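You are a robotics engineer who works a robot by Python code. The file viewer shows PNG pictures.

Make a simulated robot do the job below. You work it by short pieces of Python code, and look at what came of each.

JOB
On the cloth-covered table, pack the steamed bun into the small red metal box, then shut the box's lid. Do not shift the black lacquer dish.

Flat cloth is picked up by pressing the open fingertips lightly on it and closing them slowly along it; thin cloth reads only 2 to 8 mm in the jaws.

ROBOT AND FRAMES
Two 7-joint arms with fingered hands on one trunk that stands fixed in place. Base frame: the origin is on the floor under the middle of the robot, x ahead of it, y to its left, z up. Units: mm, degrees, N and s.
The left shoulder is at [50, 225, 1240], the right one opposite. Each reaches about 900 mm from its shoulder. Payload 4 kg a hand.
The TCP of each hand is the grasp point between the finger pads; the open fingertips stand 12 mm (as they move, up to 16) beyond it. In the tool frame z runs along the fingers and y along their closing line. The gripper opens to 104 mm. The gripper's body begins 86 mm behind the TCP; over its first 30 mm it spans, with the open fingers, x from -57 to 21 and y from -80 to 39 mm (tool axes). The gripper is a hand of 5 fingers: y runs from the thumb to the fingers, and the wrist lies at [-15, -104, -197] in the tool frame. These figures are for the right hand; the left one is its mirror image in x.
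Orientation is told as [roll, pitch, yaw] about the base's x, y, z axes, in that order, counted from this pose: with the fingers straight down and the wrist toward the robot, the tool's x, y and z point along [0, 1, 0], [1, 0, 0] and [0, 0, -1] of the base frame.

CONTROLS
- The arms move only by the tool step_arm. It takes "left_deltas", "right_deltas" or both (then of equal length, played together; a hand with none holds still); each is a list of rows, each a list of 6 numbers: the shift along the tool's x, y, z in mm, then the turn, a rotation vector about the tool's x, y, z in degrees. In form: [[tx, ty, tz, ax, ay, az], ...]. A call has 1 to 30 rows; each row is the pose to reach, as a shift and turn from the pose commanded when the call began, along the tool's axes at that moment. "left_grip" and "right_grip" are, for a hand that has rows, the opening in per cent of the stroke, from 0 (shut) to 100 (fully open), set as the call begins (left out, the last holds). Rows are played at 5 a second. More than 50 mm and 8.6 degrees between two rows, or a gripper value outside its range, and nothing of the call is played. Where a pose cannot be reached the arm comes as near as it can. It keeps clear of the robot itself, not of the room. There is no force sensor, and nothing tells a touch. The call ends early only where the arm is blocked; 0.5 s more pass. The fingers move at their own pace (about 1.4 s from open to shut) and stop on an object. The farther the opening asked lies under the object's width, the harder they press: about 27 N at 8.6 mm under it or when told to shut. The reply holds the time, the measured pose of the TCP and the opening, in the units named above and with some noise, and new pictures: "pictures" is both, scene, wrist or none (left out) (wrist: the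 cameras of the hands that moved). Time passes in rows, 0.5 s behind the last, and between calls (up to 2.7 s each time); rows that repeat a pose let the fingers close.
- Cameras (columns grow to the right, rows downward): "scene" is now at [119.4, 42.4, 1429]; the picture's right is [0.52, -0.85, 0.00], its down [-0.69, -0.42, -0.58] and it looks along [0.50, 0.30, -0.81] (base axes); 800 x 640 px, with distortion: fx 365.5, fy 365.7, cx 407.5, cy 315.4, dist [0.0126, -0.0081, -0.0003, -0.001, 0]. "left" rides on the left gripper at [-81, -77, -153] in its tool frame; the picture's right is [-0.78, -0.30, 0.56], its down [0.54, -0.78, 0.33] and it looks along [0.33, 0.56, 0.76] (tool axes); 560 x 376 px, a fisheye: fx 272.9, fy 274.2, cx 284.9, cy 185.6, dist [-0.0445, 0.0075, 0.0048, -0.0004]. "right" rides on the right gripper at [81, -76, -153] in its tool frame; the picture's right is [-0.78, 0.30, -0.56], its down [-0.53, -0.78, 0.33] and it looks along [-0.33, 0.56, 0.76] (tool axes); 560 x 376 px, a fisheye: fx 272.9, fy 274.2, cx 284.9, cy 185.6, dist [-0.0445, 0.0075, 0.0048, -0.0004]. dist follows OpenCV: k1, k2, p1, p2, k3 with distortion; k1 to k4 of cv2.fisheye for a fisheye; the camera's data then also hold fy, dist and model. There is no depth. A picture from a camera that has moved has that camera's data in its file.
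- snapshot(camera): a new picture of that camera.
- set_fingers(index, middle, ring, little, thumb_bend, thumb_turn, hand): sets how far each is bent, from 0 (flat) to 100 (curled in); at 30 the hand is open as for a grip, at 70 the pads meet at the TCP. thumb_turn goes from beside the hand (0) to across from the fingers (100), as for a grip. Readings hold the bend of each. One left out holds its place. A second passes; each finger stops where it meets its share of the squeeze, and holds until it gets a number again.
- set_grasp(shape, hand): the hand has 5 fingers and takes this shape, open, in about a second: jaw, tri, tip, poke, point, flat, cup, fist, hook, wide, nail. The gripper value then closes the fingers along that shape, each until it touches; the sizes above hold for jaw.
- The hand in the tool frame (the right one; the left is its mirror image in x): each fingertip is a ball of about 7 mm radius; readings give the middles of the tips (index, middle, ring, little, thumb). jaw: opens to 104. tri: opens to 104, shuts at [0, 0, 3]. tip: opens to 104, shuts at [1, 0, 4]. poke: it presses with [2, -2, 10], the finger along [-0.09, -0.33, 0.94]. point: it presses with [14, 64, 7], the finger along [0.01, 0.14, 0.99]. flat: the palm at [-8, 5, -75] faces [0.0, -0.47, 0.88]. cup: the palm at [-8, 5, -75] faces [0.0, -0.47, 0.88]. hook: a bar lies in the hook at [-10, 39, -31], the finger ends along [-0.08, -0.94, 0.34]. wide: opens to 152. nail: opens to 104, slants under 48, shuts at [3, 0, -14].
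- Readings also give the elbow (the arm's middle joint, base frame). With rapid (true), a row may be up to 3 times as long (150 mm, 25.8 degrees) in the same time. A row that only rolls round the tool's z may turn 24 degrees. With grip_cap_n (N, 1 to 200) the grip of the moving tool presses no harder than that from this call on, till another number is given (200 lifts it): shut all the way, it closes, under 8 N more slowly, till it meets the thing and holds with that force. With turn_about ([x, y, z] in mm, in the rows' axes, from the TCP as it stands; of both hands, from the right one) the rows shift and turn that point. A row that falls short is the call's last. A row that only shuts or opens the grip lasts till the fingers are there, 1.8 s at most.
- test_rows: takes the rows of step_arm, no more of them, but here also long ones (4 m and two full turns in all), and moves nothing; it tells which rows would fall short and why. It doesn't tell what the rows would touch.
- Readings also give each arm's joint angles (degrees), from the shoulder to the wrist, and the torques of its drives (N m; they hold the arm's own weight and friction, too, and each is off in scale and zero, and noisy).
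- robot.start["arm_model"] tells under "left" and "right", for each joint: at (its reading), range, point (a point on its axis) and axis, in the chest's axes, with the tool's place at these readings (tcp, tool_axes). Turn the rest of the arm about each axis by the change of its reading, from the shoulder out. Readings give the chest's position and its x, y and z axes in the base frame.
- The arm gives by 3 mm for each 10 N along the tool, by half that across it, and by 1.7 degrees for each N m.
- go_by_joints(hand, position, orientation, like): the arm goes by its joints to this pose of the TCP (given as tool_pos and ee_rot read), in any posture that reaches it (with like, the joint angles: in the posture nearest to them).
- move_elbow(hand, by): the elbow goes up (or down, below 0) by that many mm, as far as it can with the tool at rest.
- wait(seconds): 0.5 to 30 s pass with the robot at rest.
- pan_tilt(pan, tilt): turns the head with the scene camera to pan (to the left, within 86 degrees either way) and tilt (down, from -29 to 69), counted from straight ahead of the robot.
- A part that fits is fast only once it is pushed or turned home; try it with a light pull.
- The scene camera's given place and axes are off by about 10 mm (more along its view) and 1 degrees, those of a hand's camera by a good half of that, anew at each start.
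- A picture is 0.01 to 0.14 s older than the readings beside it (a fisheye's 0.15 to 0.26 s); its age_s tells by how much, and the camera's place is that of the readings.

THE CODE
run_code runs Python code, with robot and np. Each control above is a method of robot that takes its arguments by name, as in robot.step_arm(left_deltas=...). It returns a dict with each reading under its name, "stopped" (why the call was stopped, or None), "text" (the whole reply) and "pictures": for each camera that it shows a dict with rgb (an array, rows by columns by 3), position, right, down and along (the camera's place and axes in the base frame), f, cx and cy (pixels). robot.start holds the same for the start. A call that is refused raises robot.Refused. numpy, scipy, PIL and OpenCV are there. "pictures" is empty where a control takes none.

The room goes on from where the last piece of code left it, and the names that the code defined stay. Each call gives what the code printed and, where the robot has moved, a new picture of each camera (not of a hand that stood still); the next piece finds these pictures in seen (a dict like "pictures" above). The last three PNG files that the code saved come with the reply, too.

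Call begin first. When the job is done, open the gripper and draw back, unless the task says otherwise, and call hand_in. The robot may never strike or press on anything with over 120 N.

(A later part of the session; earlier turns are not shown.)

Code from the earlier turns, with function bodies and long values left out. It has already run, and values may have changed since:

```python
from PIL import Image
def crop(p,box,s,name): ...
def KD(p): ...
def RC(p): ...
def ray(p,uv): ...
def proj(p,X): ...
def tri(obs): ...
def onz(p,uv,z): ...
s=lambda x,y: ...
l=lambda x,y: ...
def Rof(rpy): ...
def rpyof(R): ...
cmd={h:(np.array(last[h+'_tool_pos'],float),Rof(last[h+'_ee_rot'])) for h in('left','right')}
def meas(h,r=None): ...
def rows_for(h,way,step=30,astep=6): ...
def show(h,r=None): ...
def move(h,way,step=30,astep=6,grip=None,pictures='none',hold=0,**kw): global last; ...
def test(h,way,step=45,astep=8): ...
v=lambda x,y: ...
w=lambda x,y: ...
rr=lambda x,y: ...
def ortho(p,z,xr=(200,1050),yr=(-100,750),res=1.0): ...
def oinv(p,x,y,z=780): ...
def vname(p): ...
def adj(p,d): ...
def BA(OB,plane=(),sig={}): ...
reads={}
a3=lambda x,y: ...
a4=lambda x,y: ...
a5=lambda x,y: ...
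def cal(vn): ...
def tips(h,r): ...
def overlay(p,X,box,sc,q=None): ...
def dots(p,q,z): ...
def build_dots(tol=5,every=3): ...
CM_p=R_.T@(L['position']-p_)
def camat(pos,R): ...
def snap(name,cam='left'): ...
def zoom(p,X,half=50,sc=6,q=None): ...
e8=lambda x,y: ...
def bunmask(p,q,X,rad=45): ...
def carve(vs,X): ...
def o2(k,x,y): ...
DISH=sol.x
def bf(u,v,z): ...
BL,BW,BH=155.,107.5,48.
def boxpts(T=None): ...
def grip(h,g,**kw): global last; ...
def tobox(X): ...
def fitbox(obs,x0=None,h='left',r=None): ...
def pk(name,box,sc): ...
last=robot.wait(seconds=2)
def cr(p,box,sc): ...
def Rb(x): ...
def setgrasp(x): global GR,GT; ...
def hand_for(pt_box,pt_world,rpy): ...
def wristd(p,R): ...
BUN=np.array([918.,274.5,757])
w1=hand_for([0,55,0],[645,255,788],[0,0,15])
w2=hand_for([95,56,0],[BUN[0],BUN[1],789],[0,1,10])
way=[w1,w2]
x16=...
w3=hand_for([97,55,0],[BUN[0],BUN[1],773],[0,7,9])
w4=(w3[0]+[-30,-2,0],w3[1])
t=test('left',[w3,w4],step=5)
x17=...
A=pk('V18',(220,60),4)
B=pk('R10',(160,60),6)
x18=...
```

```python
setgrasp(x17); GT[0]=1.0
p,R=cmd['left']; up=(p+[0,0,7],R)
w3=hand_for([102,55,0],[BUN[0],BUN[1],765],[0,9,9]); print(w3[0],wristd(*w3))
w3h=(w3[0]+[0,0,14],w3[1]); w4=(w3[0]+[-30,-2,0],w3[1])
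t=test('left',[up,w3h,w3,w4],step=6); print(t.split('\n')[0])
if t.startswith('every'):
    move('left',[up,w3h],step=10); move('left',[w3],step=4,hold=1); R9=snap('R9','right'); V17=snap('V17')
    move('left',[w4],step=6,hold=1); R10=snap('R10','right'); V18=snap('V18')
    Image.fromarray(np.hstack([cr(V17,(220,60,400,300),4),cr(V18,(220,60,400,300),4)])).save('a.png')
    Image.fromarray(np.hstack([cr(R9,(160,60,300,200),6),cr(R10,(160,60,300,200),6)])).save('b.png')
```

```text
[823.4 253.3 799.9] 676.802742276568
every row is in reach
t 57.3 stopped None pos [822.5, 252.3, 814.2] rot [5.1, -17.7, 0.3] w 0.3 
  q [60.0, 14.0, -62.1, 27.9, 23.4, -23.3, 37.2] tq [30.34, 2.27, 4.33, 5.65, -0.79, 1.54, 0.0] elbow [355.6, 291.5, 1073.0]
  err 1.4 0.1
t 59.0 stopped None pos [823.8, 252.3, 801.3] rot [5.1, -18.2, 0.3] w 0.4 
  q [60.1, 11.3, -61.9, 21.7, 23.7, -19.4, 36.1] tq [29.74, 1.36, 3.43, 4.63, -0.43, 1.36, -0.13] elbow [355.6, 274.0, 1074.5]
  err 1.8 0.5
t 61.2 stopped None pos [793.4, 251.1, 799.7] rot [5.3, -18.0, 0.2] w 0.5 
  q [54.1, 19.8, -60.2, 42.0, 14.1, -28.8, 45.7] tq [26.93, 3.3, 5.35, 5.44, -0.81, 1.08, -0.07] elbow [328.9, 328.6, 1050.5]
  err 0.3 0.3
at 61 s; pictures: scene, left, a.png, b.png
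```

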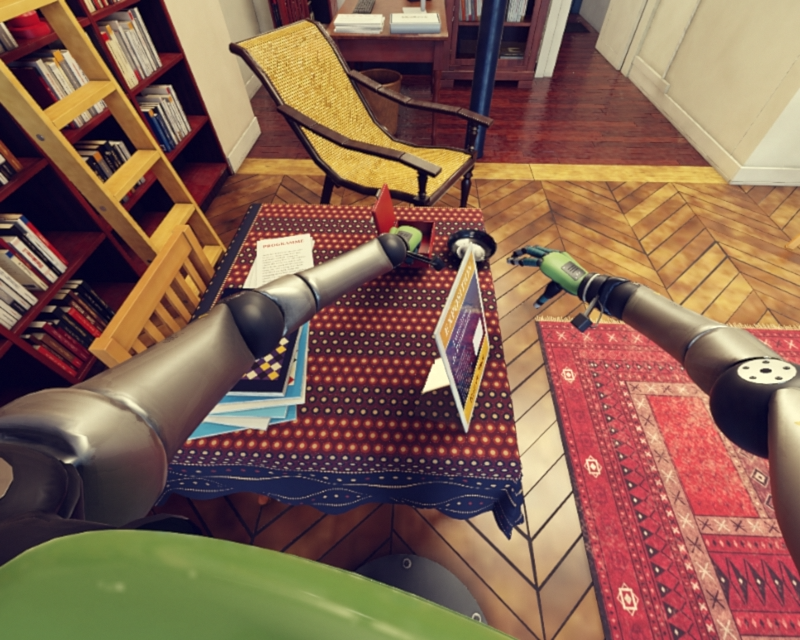

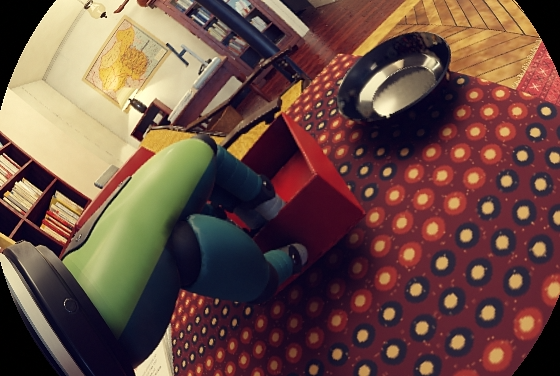

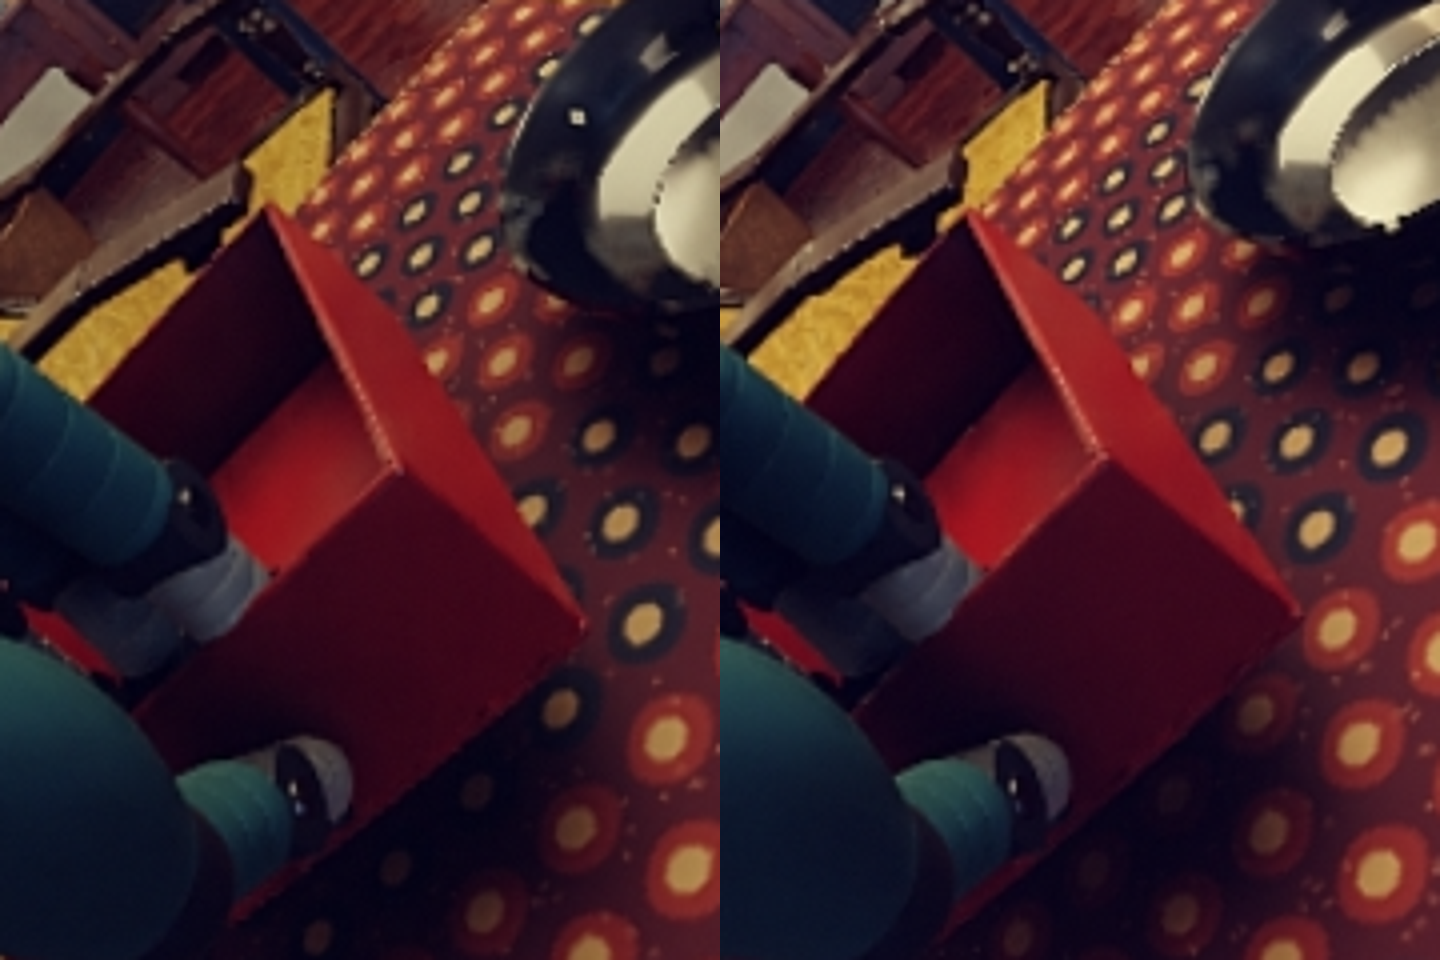

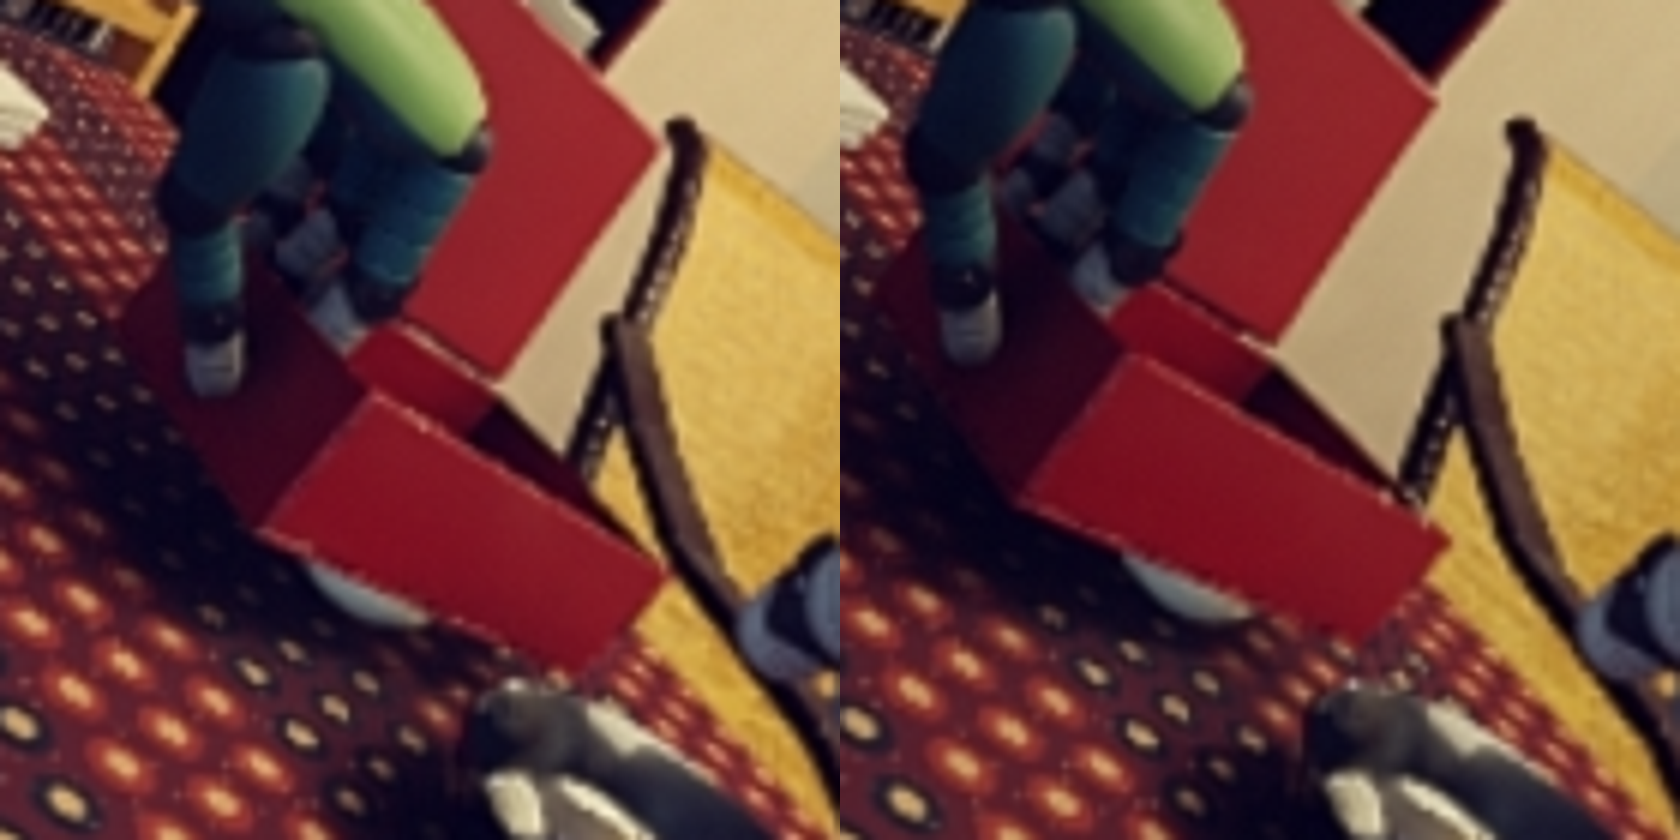

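```python
A=pk('V18',(220,60),4);B=pk('R10',(160,60),6)
x18=fitbox([A('NR',1108-720,460),A('NRb',1302-720,620),A('FR',968-720,205),B('FR',1452-840,542),B('FRb',1358-840,642),B('NRb',1016-840,502),B('NR',1130-840,352),B('FL',1280-840,362),B('lidF',1438-840,100)])
print('bun top in box',Rb(x18).T@(np.array([BUN[0]-12,BUN[1],776])-x18[:3]))
ims=[];ims2=[]
p,R=cmd['left']
for i,d in enumerate(([-20,-1,4],[-40,-2,8])):
    move('left',[(p+d,R)],step=6,hold=1); ims.append(cr(snap('Rt','right'),(150,50,290,190),6)); ims2.append(cr(snap('Vt'),(220,60,400,300),4))
Image.fromarray(np.hstack(ims2)).save('a.png'); Image.fromarray(np.hstack(ims)).save('b.png')
```

```text
box [800.3 204.8 775.9  -1.7   6.1  10.5] res 2.0
   NRb [800.3 204.8 775.9]
   FRb [951.8 233.  759.5]
   FLb [931.9 338.6 756.4]
   NLb [780.3 310.4 772.8]
  TCP in box [-0.8 46.  25.2] hand rpy in box [  8.3 -23.6 -11.5]
bun top in box [116.   48.8  13.8]
t 62.3 stopped None pos [773.6, 248.9, 805.1] rot [5.3, -18.0, 0.2] w 0.4 
  q [50.9, 23.8, -59.0, 51.9, 11.4, -33.6, 48.3] tq [26.64, 3.5, 6.13, 5.13, -0.93, 0.95, -0.17] elbow [312.2, 352.1, 1043.2]
  err 1.9 0.3
t 63.4 stopped None pos [753.7, 249.0, 807.4] rot [5.3, -17.9, 0.2] w 0.4 
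  q [49.2, 27.6, -60.3, 59.8, 10.2, -37.2, 51.9] tq [26.6, 4.01, 7.27, 5.49, -1.11, 1.03, -0.12] elbow [298.6, 370.5, 1041.0]
  err 0.6 0.3
at 64 s; pictures: scene, left, a.png, b.png
```

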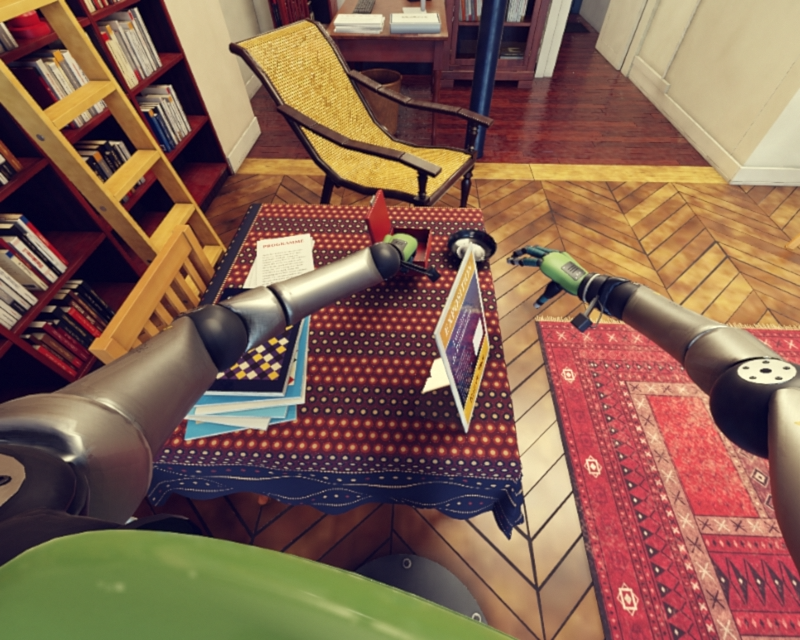

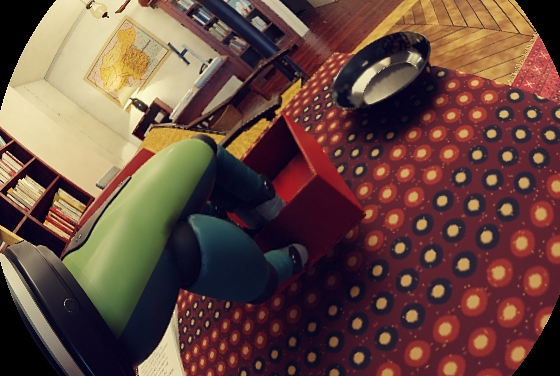

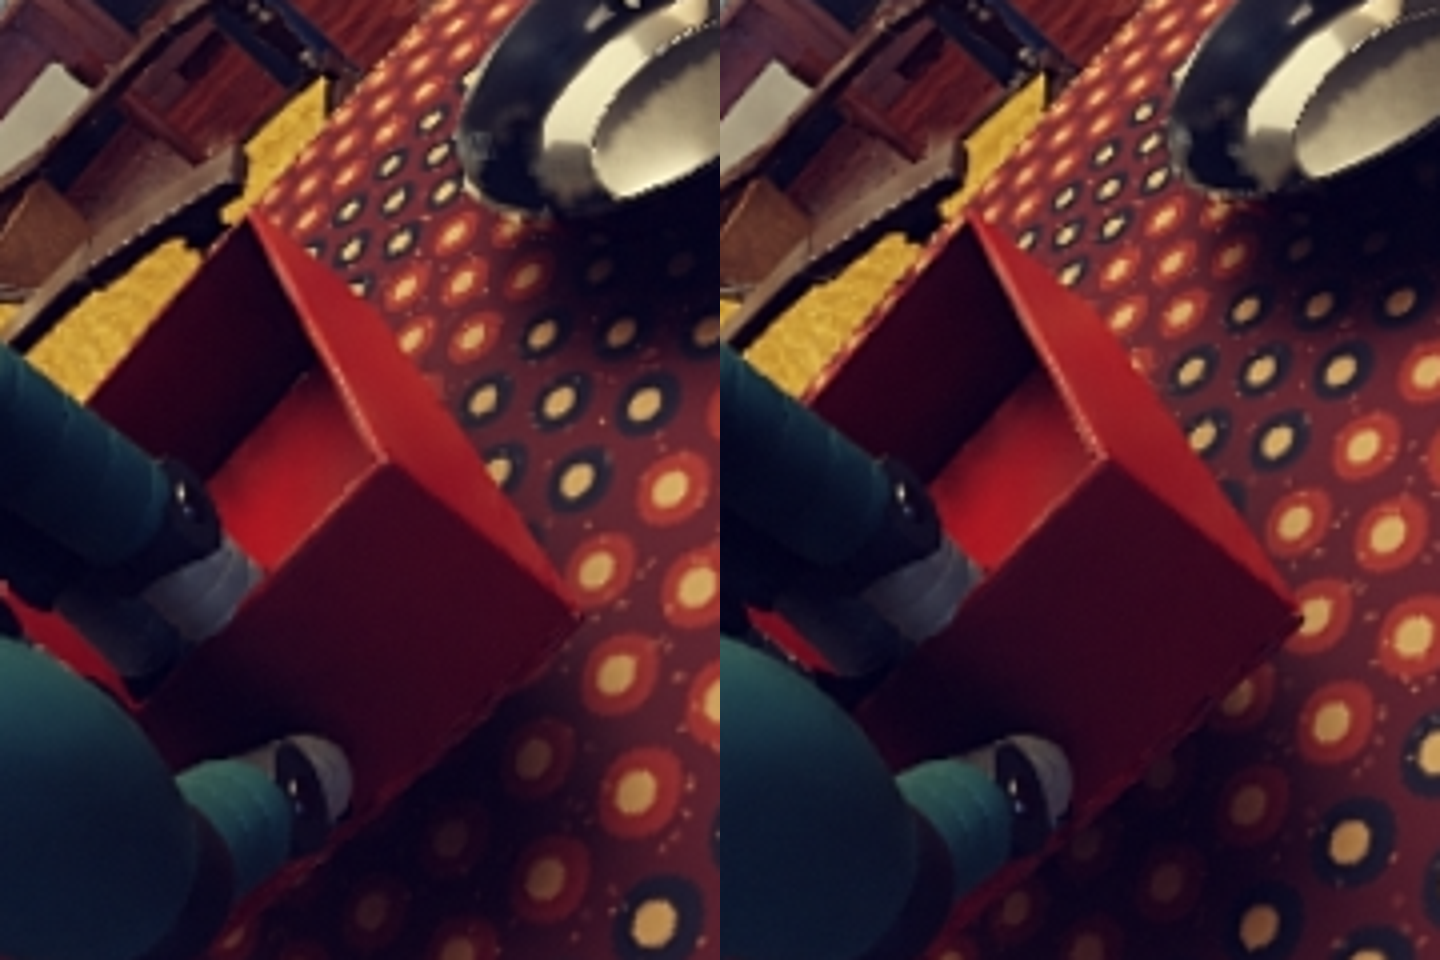

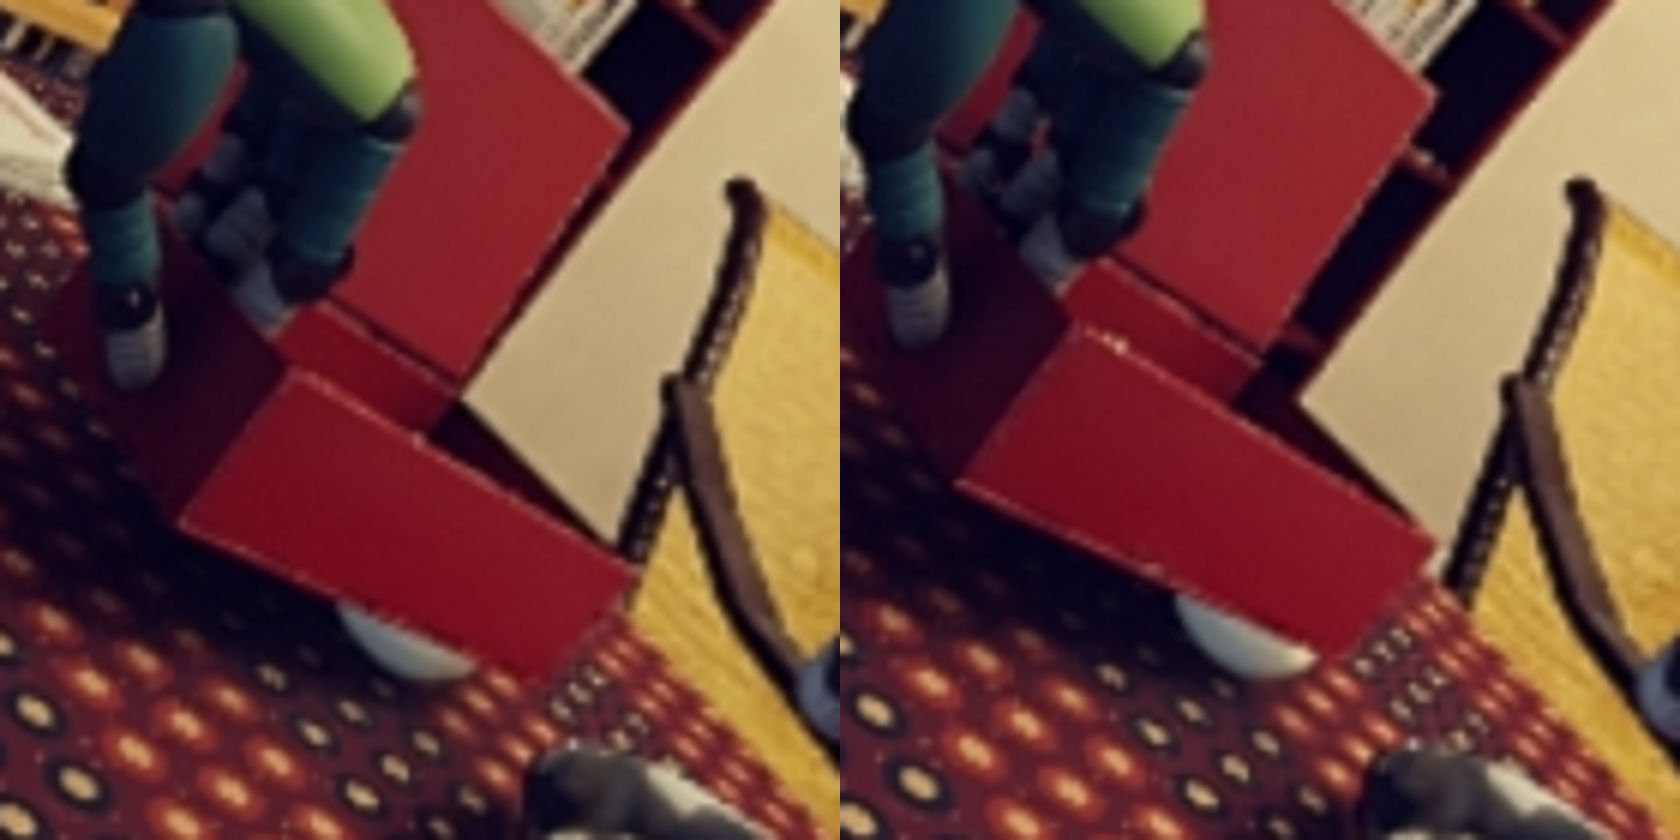

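```python
A=pk('Vt',(220,60),4);B=pk('Rt',(150,50),6)
x19=fitbox([A('NR',1108-720,456),A('NRb',1304-720,617),A('FR',970-720,208),B('FR',1440-840,545),B('FRb',1338-840,660),B('NRb',957-840,483),B('NR',1078-840,327),B('FL',1263-840,365),B('lidF',1438-840,97)])
print('bun top in box',Rb(x19).T@(np.array([BUN[0]-12,BUN[1],776])-x19[:3]))
p,R=cmd['left']
move('left',[(p+[0,0,22],R)],step=5,hold=1); Ra=snap('Ra','right'); Va=snap('Va')
move('left',[(p+[-90,0,22],R)],step=15,hold=1); Rb_=snap('Rb','right'); Vb=snap('Vb')
Image.fromarray(np.hstack([cr(Va,(220,60,400,300),4),cr(Vb,(220,60,400,300),4)])).save('a.png'); Image.fromarray(np.hstack([cr(Ra,(150,50,290,190),6),cr(Rb_,(150,50,290,190),6)])).save('b.png')
```

```text
box [760.6 202.3 784.3  -1.8   6.8  10.8] res 2.2
   NRb [760.6 202.3 784.3]
   FRb [911.8 231.1 765.8]
   FLb [891.4 336.5 762.5]
   NLb [740.2 307.8 781. ]
  TCP in box [-0.9 46.4 24.6] hand rpy in box [  8.6 -24.3 -11.9]
bun top in box [156.2  43.4  11.7]
t 65.1 stopped None pos [754.3, 247.5, 830.7] rot [5.2, -17.5, 0.2] w 0.4 
  q [50.4, 28.9, -59.9, 63.1, 12.8, -40.2, 50.0] tq [26.47, 4.78, 7.89, 6.2, -1.3, 1.11, -0.07] elbow [299.6, 381.6, 1047.6]
  err 2.2 0.2
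t 66.7 stopped None pos [664.4, 249.5, 829.6] rot [5.4, -17.6, 0.3] w 0.4 
  q [40.2, 39.8, -58.3, 87.1, 6.1, -49.7, 58.6] tq [22.66, 6.27, 8.87, 5.46, -1.63, 0.82, -0.16] elbow [238.3, 433.4, 1033.7]
  err 1.0 0.3
at 67 s; pictures: scene, left, a.png, b.png
```

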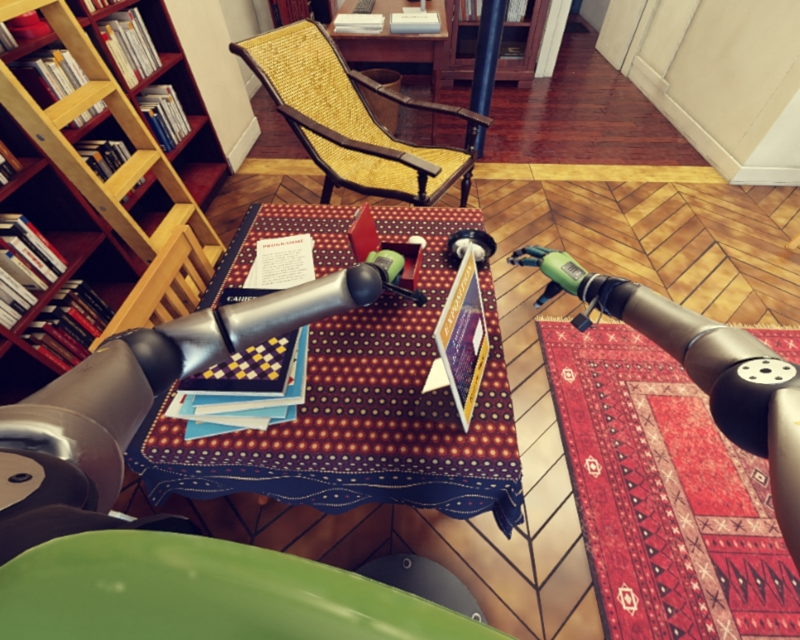

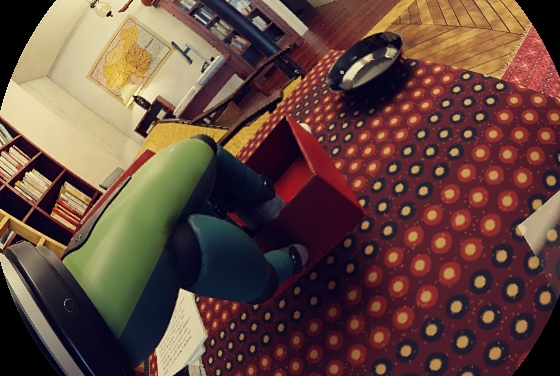

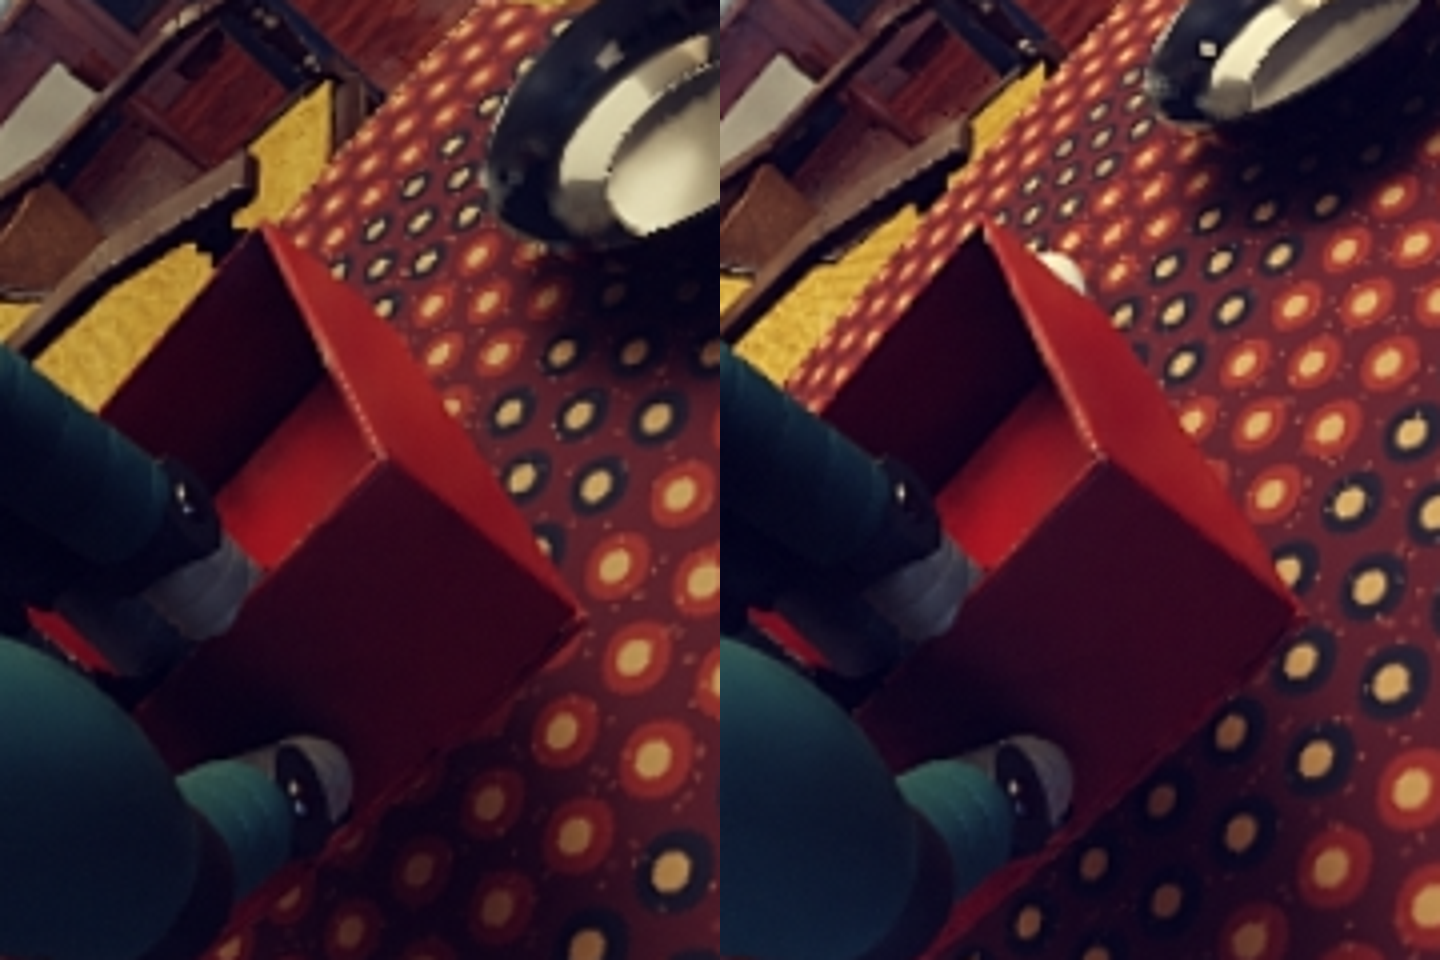

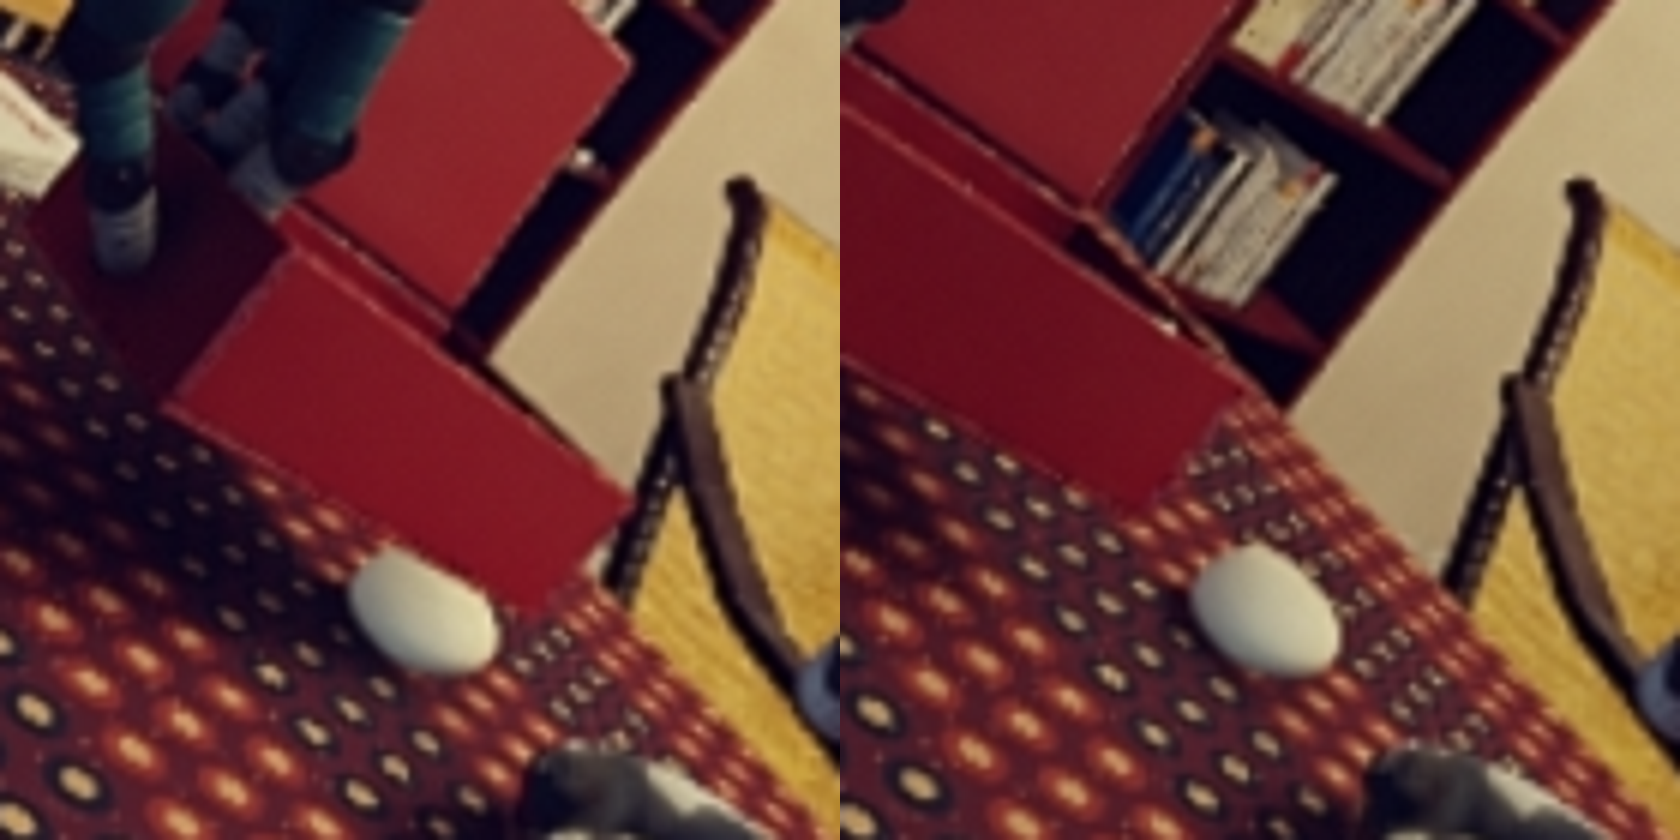

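```python
A=pk('Va',(220,60),4);B=pk('Ra',(150,50),6)
x20=fitbox([A('NR',386,458),A('NRb',586,617),A('FR',263,223),B('FR',633,503),B('FRb',537,612),B('NRb',163,403),B('NR',293,247),B('FL',455,325),B('lidF',632,65)],r=reads['Va'])
p,Rh=meas('left',reads['Va']); GT=Rb(x20).T@(p-x20[:3]); GR=Rb(x20).T@Rh
def bunpos(name,uv,z=755.5): return onz(cal(name),uv,z)
print('R3',bunpos('R3',(194+(895-600)/10-.5,123+290/10-.5)),'Rb',bunpos('Rb',(150+(1266-840)/6-.5,50+612/6-.5)))
for tilt in(15,18,20,22,25,28):
  best=None
  for yaw in(0,4,8,12):
    for xe in np.arange(1000,900,-1.):
        p,R=hand_for([BL,58,0],[xe,272+(xe-913)*np.tan(np.radians(yaw)),760],[0,tilt,yaw])
        if wristd(p,R)<678.5: print(tilt,yaw,'edge x',xe,p,rpyof(R)); break
```

```text
box [759.8 201.2 806.7  -2.2   8.7  10.7] res 2.4
   NRb [759.8 201.2 806.7]
   FRb [910.4 229.7 783.4]
   FLb [889.8 335.1 779.2]
   NLb [739.2 306.7 802.6]
  TCP in box [-0.5 45.5 26. ] hand rpy in box [  9.4 -25.6 -12.2]
R3 [916.2 276.7 755.5] Rb [911.1 272.9 755.5]
15 0 edge x 963.0 [819.6 259.5 825.3] [  6.2 -10.9 -11.2]
15 4 edge x 964.0 [821.8 253.1 825.3] [  6.2 -10.9  -7.2]
15 8 edge x 964.0 [823.7 246.8 825.3] [  6.2 -10.9  -3.2]
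15 12 edge x 961.0 [823.3 240.2 825.3] [  6.2 -10.9   0.8]
18 0 edge x 956.0 [816.2 259.5 832.8] [  5.6  -7.9 -11.1]
18 4 edge x 957.0 [818.4 252.9 832.8] [ 5.6 -7.9 -7.1]
18 8 edge x 956.0 [819.3 246.2 832.8] [ 5.6 -7.9 -3.1]
18 12 edge x 954.0 [819.8 239.4 832.8] [ 5.6 -7.9  0.9]
20 0 edge x 950.0 [812.8 259.5 837.6] [  5.2  -6.  -11.1]
20 4 edge x 951.0 [815.  252.6 837.6] [ 5.2 -6.  -7.1]
20 8 edge x 950.0 [815.9 245.7 837.6] [ 5.2 -6.  -3.1]
20 12 edge x 948.0 [816.4 238.7 837.6] [ 5.2 -6.   0.9]
22 0 edge x 943.0 [808.6 259.5 842.3] [  4.8  -4.  -11. ]
22 4 edge x 944.0 [810.8 252.3 842.3] [ 4.8 -4.  -7. ]
22 8 edge x 944.0 [812.6 245.3 842.3] [ 4.8 -4.  -3. ]
22 12 edge x 942.0 [813.1 238.  842.3] [ 4.8 -4.   1. ]
25 0 edge x 933.0 [803.1 259.5 849.3] [  4.3  -1.  -11. ]
25 4 edge x 934.0 [805.3 251.9 849.3] [ 4.3 -1.  -7. ]
25 8 edge x 933.0 [806.1 244.4 849.3] [ 4.3 -1.  -3. ]
25 12 edge x 932.0 [807.5 236.8 849.3] [ 4.3 -1.   1. ]
28 0 edge x 921.0 [795.9 259.5 855.9] [  3.7   1.9 -11. ]
28 4 edge x 922.0 [798.1 251.4 855.9] [ 3.7  1.9 -7. ]
28 8 edge x 922.0 [799.9 243.5 855.9] [ 3.7  1.9 -3. ]
28 12 edge x 920.0 [800.3 235.3 855.9] [3.7 1.9 1. ]
at 67 s; pictures: none, as the robot has not moved
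```

```python
def edge(xe,ze,tilt,yaw=6,y=None,roll=0):
    y=273+(xe-912)*np.tan(np.radians(3)) if y is None else y
    return hand_for([BL,58,0],[xe,y,ze],[roll,tilt,yaw])
a=edge(830,792,10); b=edge(953,790,12); c=edge(952,755,19)
print([round(wristd(*k),1) for k in(a,b,c)])
stroke=[edge(907,773,19),edge(877,777,19),edge(845,777,19)]
t=test('left',[a,b,c]+stroke,step=20); print(t.split('\n')[0])
if t.startswith('every'):
    move('left',[a,b],step=20,astep=3); move('left',[c],step=5,astep=1.5); Ra=snap('Ra','right'); Va=snap('Va')
    move('left',stroke,step=13,hold=1); Rb_=snap('Rb','right'); Vb=snap('Vb')
    Image.fromarray(np.hstack([cr(Va,(220,60,400,300),4),cr(Vb,(220,60,400,300),4)])).save('a.png'); Image.fromarray(np.hstack([cr(Ra,(150,50,290,190),6),cr(Rb_,(120,50,260,190),6)])).save('b.png')
```

```text
[np.float64(533.7), np.float64(650.9), np.float64(678.0)]
every row is in reach
t 69.0 stopped None pos [808.5, 246.3, 847.8] rot [6.9, -13.8, -5.4] w 0.4 
  q [60.6, 20.2, -62.4, 41.2, 32.5, -33.0, 26.8] tq [30.29, 2.75, 6.24, 5.88, -0.87, 1.73, 0.03] elbow [346.6, 328.6, 1083.1]
  err 1.1 0.1
t 71.0 stopped None pos [815.7, 246.7, 828.8] rot [5.5, -6.8, -5.1] w 0.5 
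  q [65.9, 10.3, -59.6, 18.6, 49.0, -31.7, 5.4] tq [30.68, 1.31, 3.12, 5.18, -0.19, 1.61, -0.09] elbow [372.8, 268.9, 1110.0]
  err 2.0 0.2
t 73.9 stopped None pos [710.2, 241.7, 853.0] rot [5.5, -6.8, -5.3] w 0.6 
  q [56.0, 35.6, -66.9, 73.0, 32.5, -49.6, 39.6] tq [25.49, 4.69, 8.71, 5.09, -1.25, 1.1, -0.02] elbow [300.8, 412.9, 1080.7]
  err 2.1 0.3
at 74 s; pictures: scene, left, a.png, b.png
```

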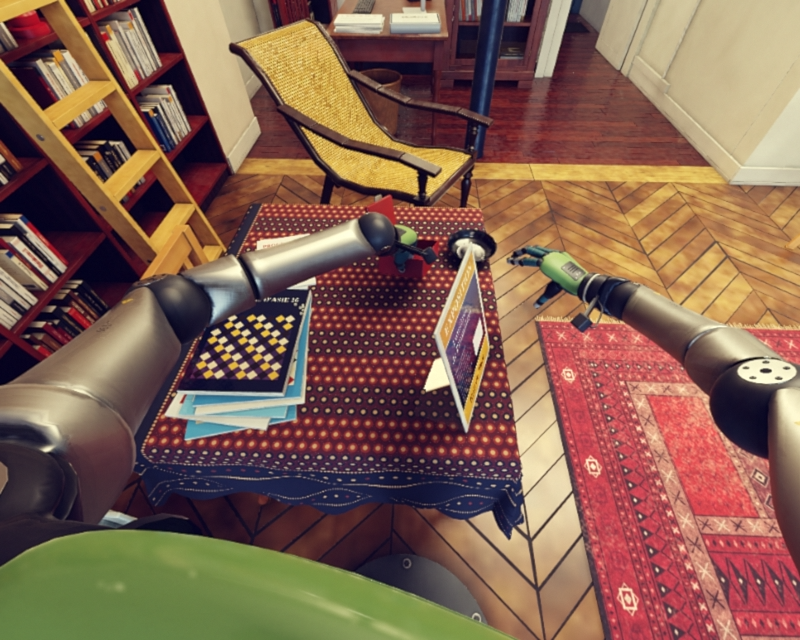

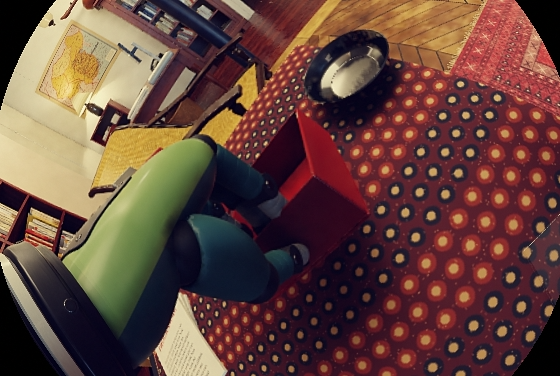

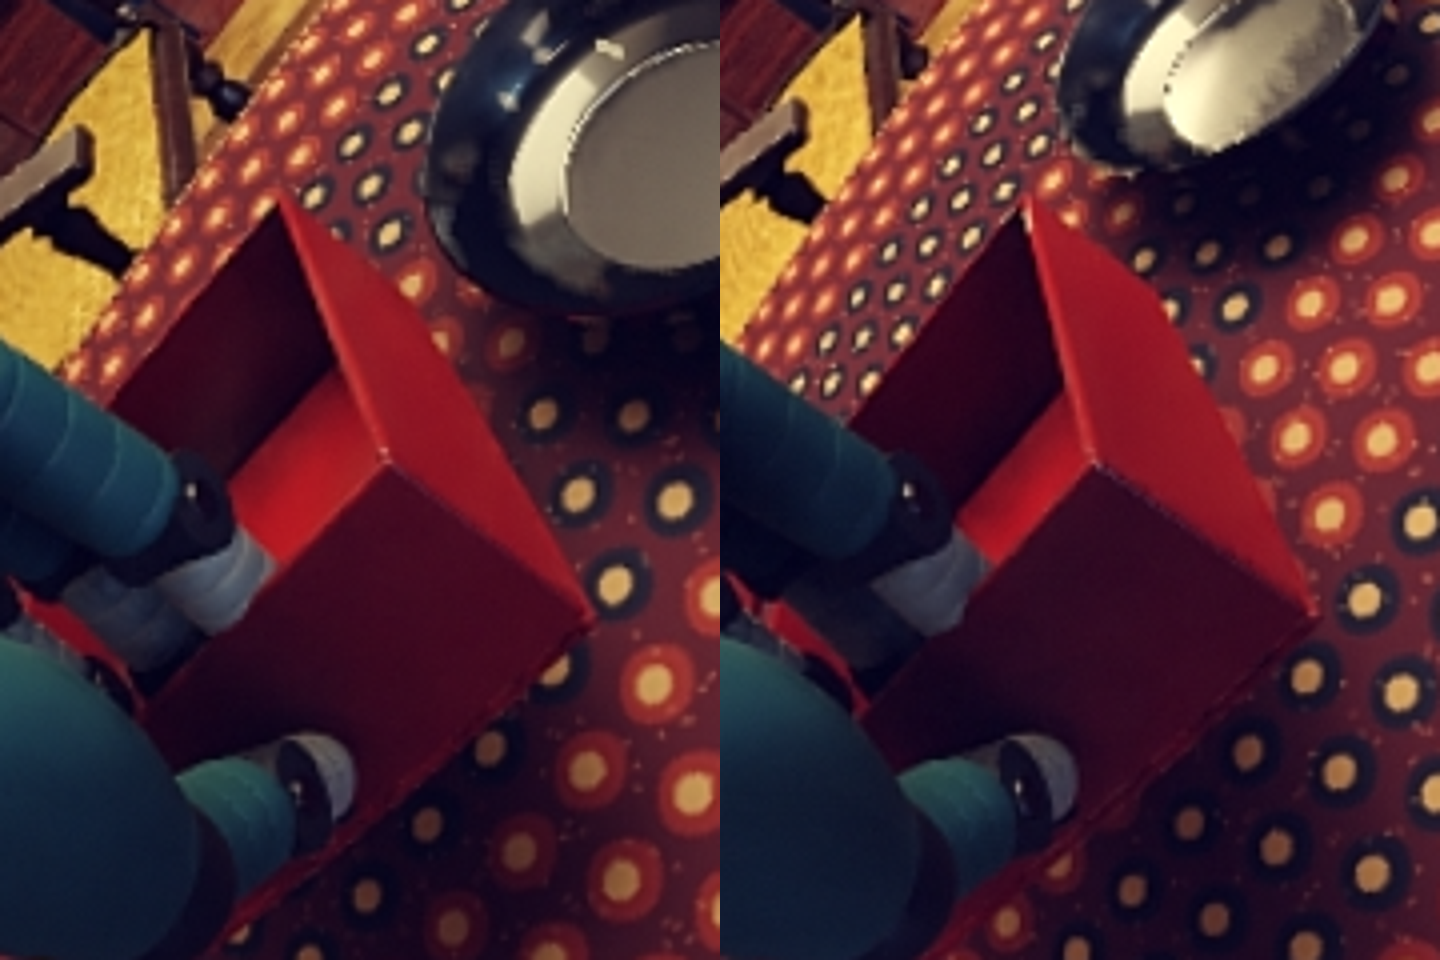

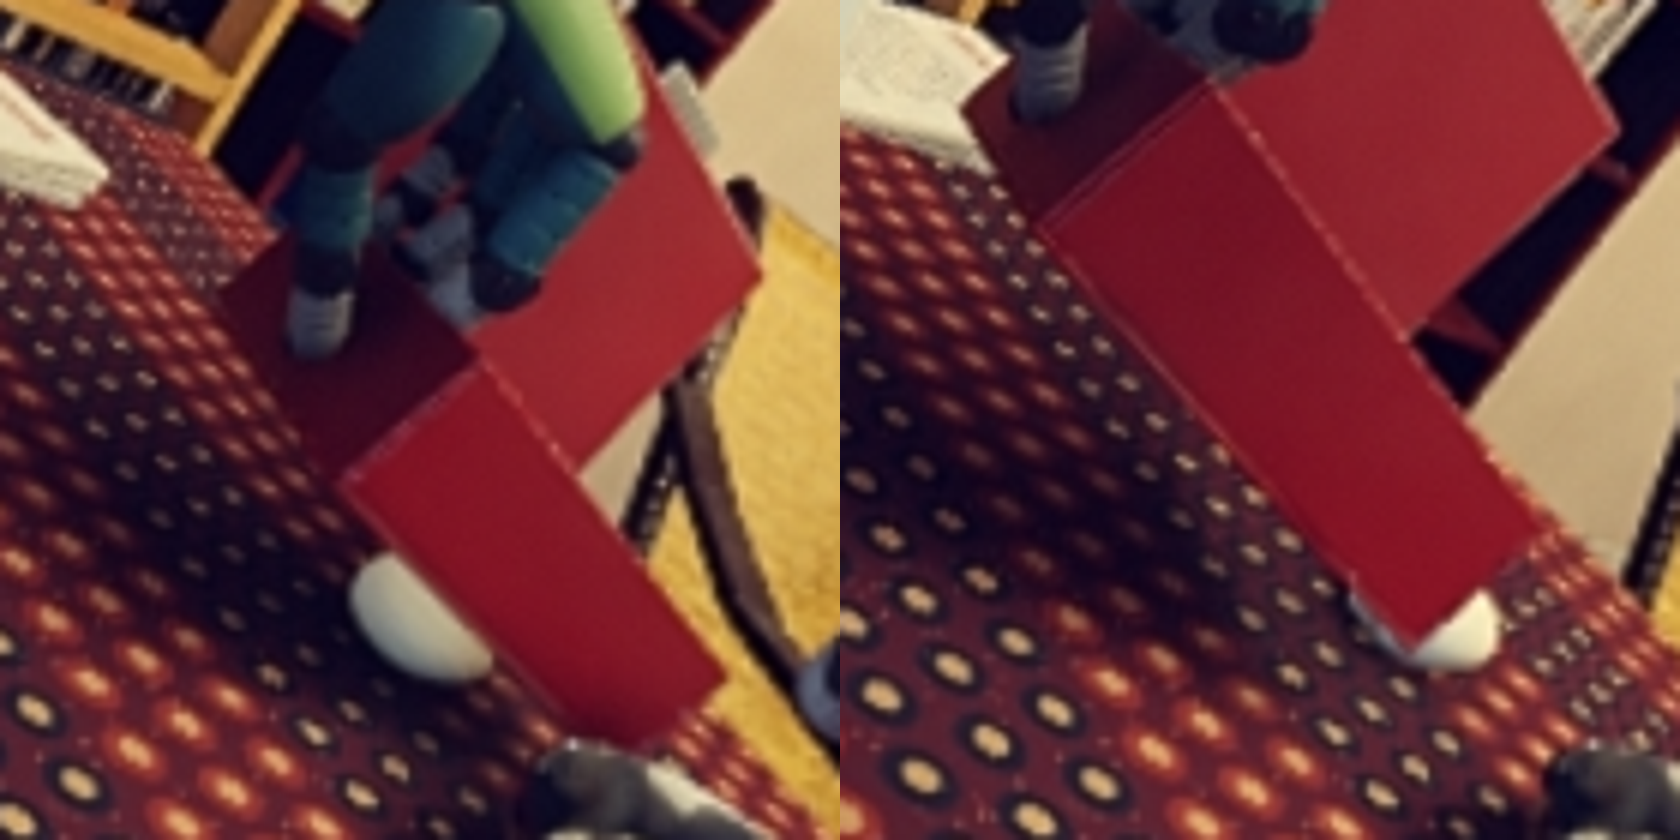

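```python
A=pk('Va',(220,60),4);B=pk('Ra',(150,50),6)
x21=fitbox([A('NR',388,458),A('NRb',595,620),A('FR',280,188),A('FRb',418,312),B('FR',727,678),B('NRb',342,485),B('NR',482,362),B('lidF',763,272)],r=reads['Va'],x0=[810,200,810,0,19,6])
A=pk('Vb',(220,60),4);B=pk('Rb',(120,50),6)
x22=fitbox([A('NR',1095-720,460),A('NRb',1320-720,615),A('FR',1028-720,196),A('FRb',1158-720,296),B('FR',1540-840,532),B('FRb',1410-840,652),B('NRb',1038-840,232),B('NR',1215-840,85),B('lidF',1620-840,130)],x0=[700,200,830,0,19,6])
th=np.radians(np.arange(0,360,20)); rimp=np.stack([DISH[0]+DISH[3]*np.cos(th),DISH[1]+DISH[3]*np.sin(th),0*th+DISH[2]],1)
overlay(Vb,rimp,(270,10,430,130),6,cal('Vb')).save('a.png')
```

```text
box [807.8 198.  808.2  -1.8  19.7   3. ] res 2.7
   NRb [807.8 198.  808.2]
   FRb [953.6 205.8 756. ]
   FLb [946.7 313.  752.8]
   NLb [801.  305.3 805. ]
  TCP in box [ 2.9 47.4 24.4] hand rpy in box [ 10.6 -26.   -9.9]
box [704.  191.8 832.9  -5.8  21.6   0.8] res 1.6
   NRb [704.  191.8 832.9]
   FRb [848.1 193.7 775.8]
   FLb [842.7 300.6 765.8]
   NLb [698.6 298.7 822.9]
  TCP in box [-1.  47.4 26.1] hand rpy in box [ 14.5 -27.4  -9.8]
at 74 s; pictures: a.png
```

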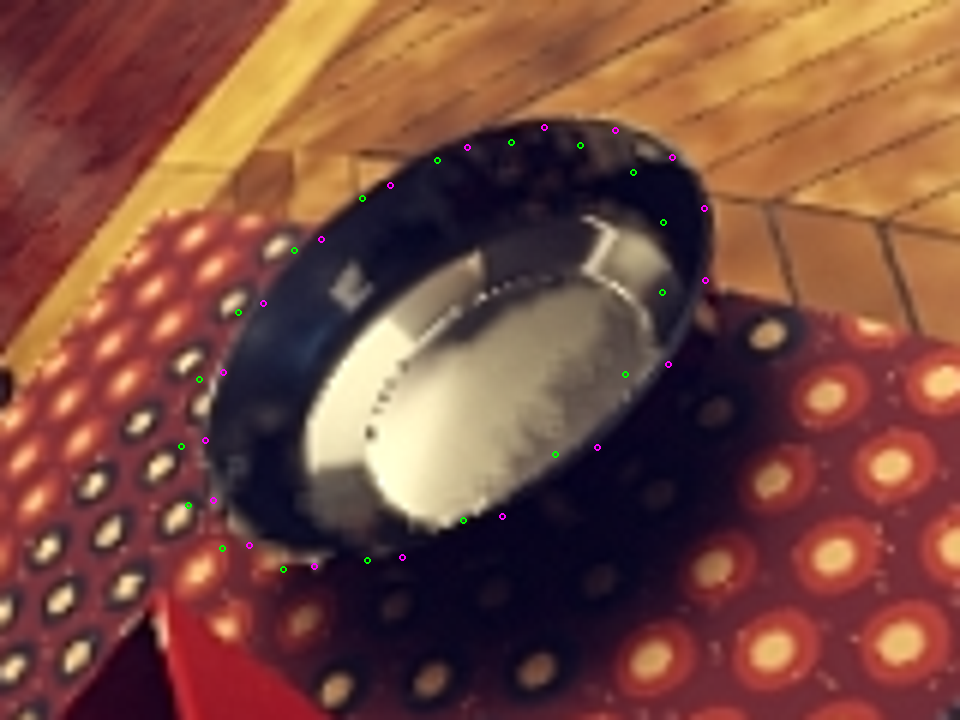

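```python
setgrasp(x22)
def poster_clear(p,R):
    c=p+R@CM_p; return c, c[1]-(7+82*(c[2]-738)/290)
a=hand_for([0,0,0],[670,205,790],[0,2,12]); b=hand_for([0,0,0],[648,205,750],[0,0,14])
for k in(a,b): print(k[0],rpyof(k[1]),poster_clear(*k))
t=test('left',[a,b],step=20); print(t.split('\n')[0])
if t.startswith('every'):
    move('left',[a,b],step=14,astep=3,hold=1); Ra=snap('Ra','right'); Va=snap('Va')
    Image.fromarray(cr(Va,(220,60,400,300),4)).save('a.png'); Image.fromarray(cr(Ra,(70,10,270,180),5)).save('b.png')
```

```text
[660.1 251.3 816.1] [ 14.1 -25.5   2.3] (array([539.9, 129.2, 899.3]), np.float64(76.55973256761041))
[635.6 250.7 776.1] [ 14.5 -27.4   4.2] (array([517. , 123.8, 854.3]), np.float64(83.90521053583416))
every row is in reach
t 76.7 stopped None pos [636.7, 250.1, 776.2] rot [14.2, -27.6, 4.0] w 0.5 
  q [35.3, 36.1, -67.0, 84.7, -22.6, -58.3, 80.7] tq [20.78, 6.01, 8.02, 5.52, -2.14, -0.23, -0.04] elbow [225.2, 418.1, 1005.6]
  err 1.3 0.4
at 77 s; pictures: scene, left, a.png, b.png
```

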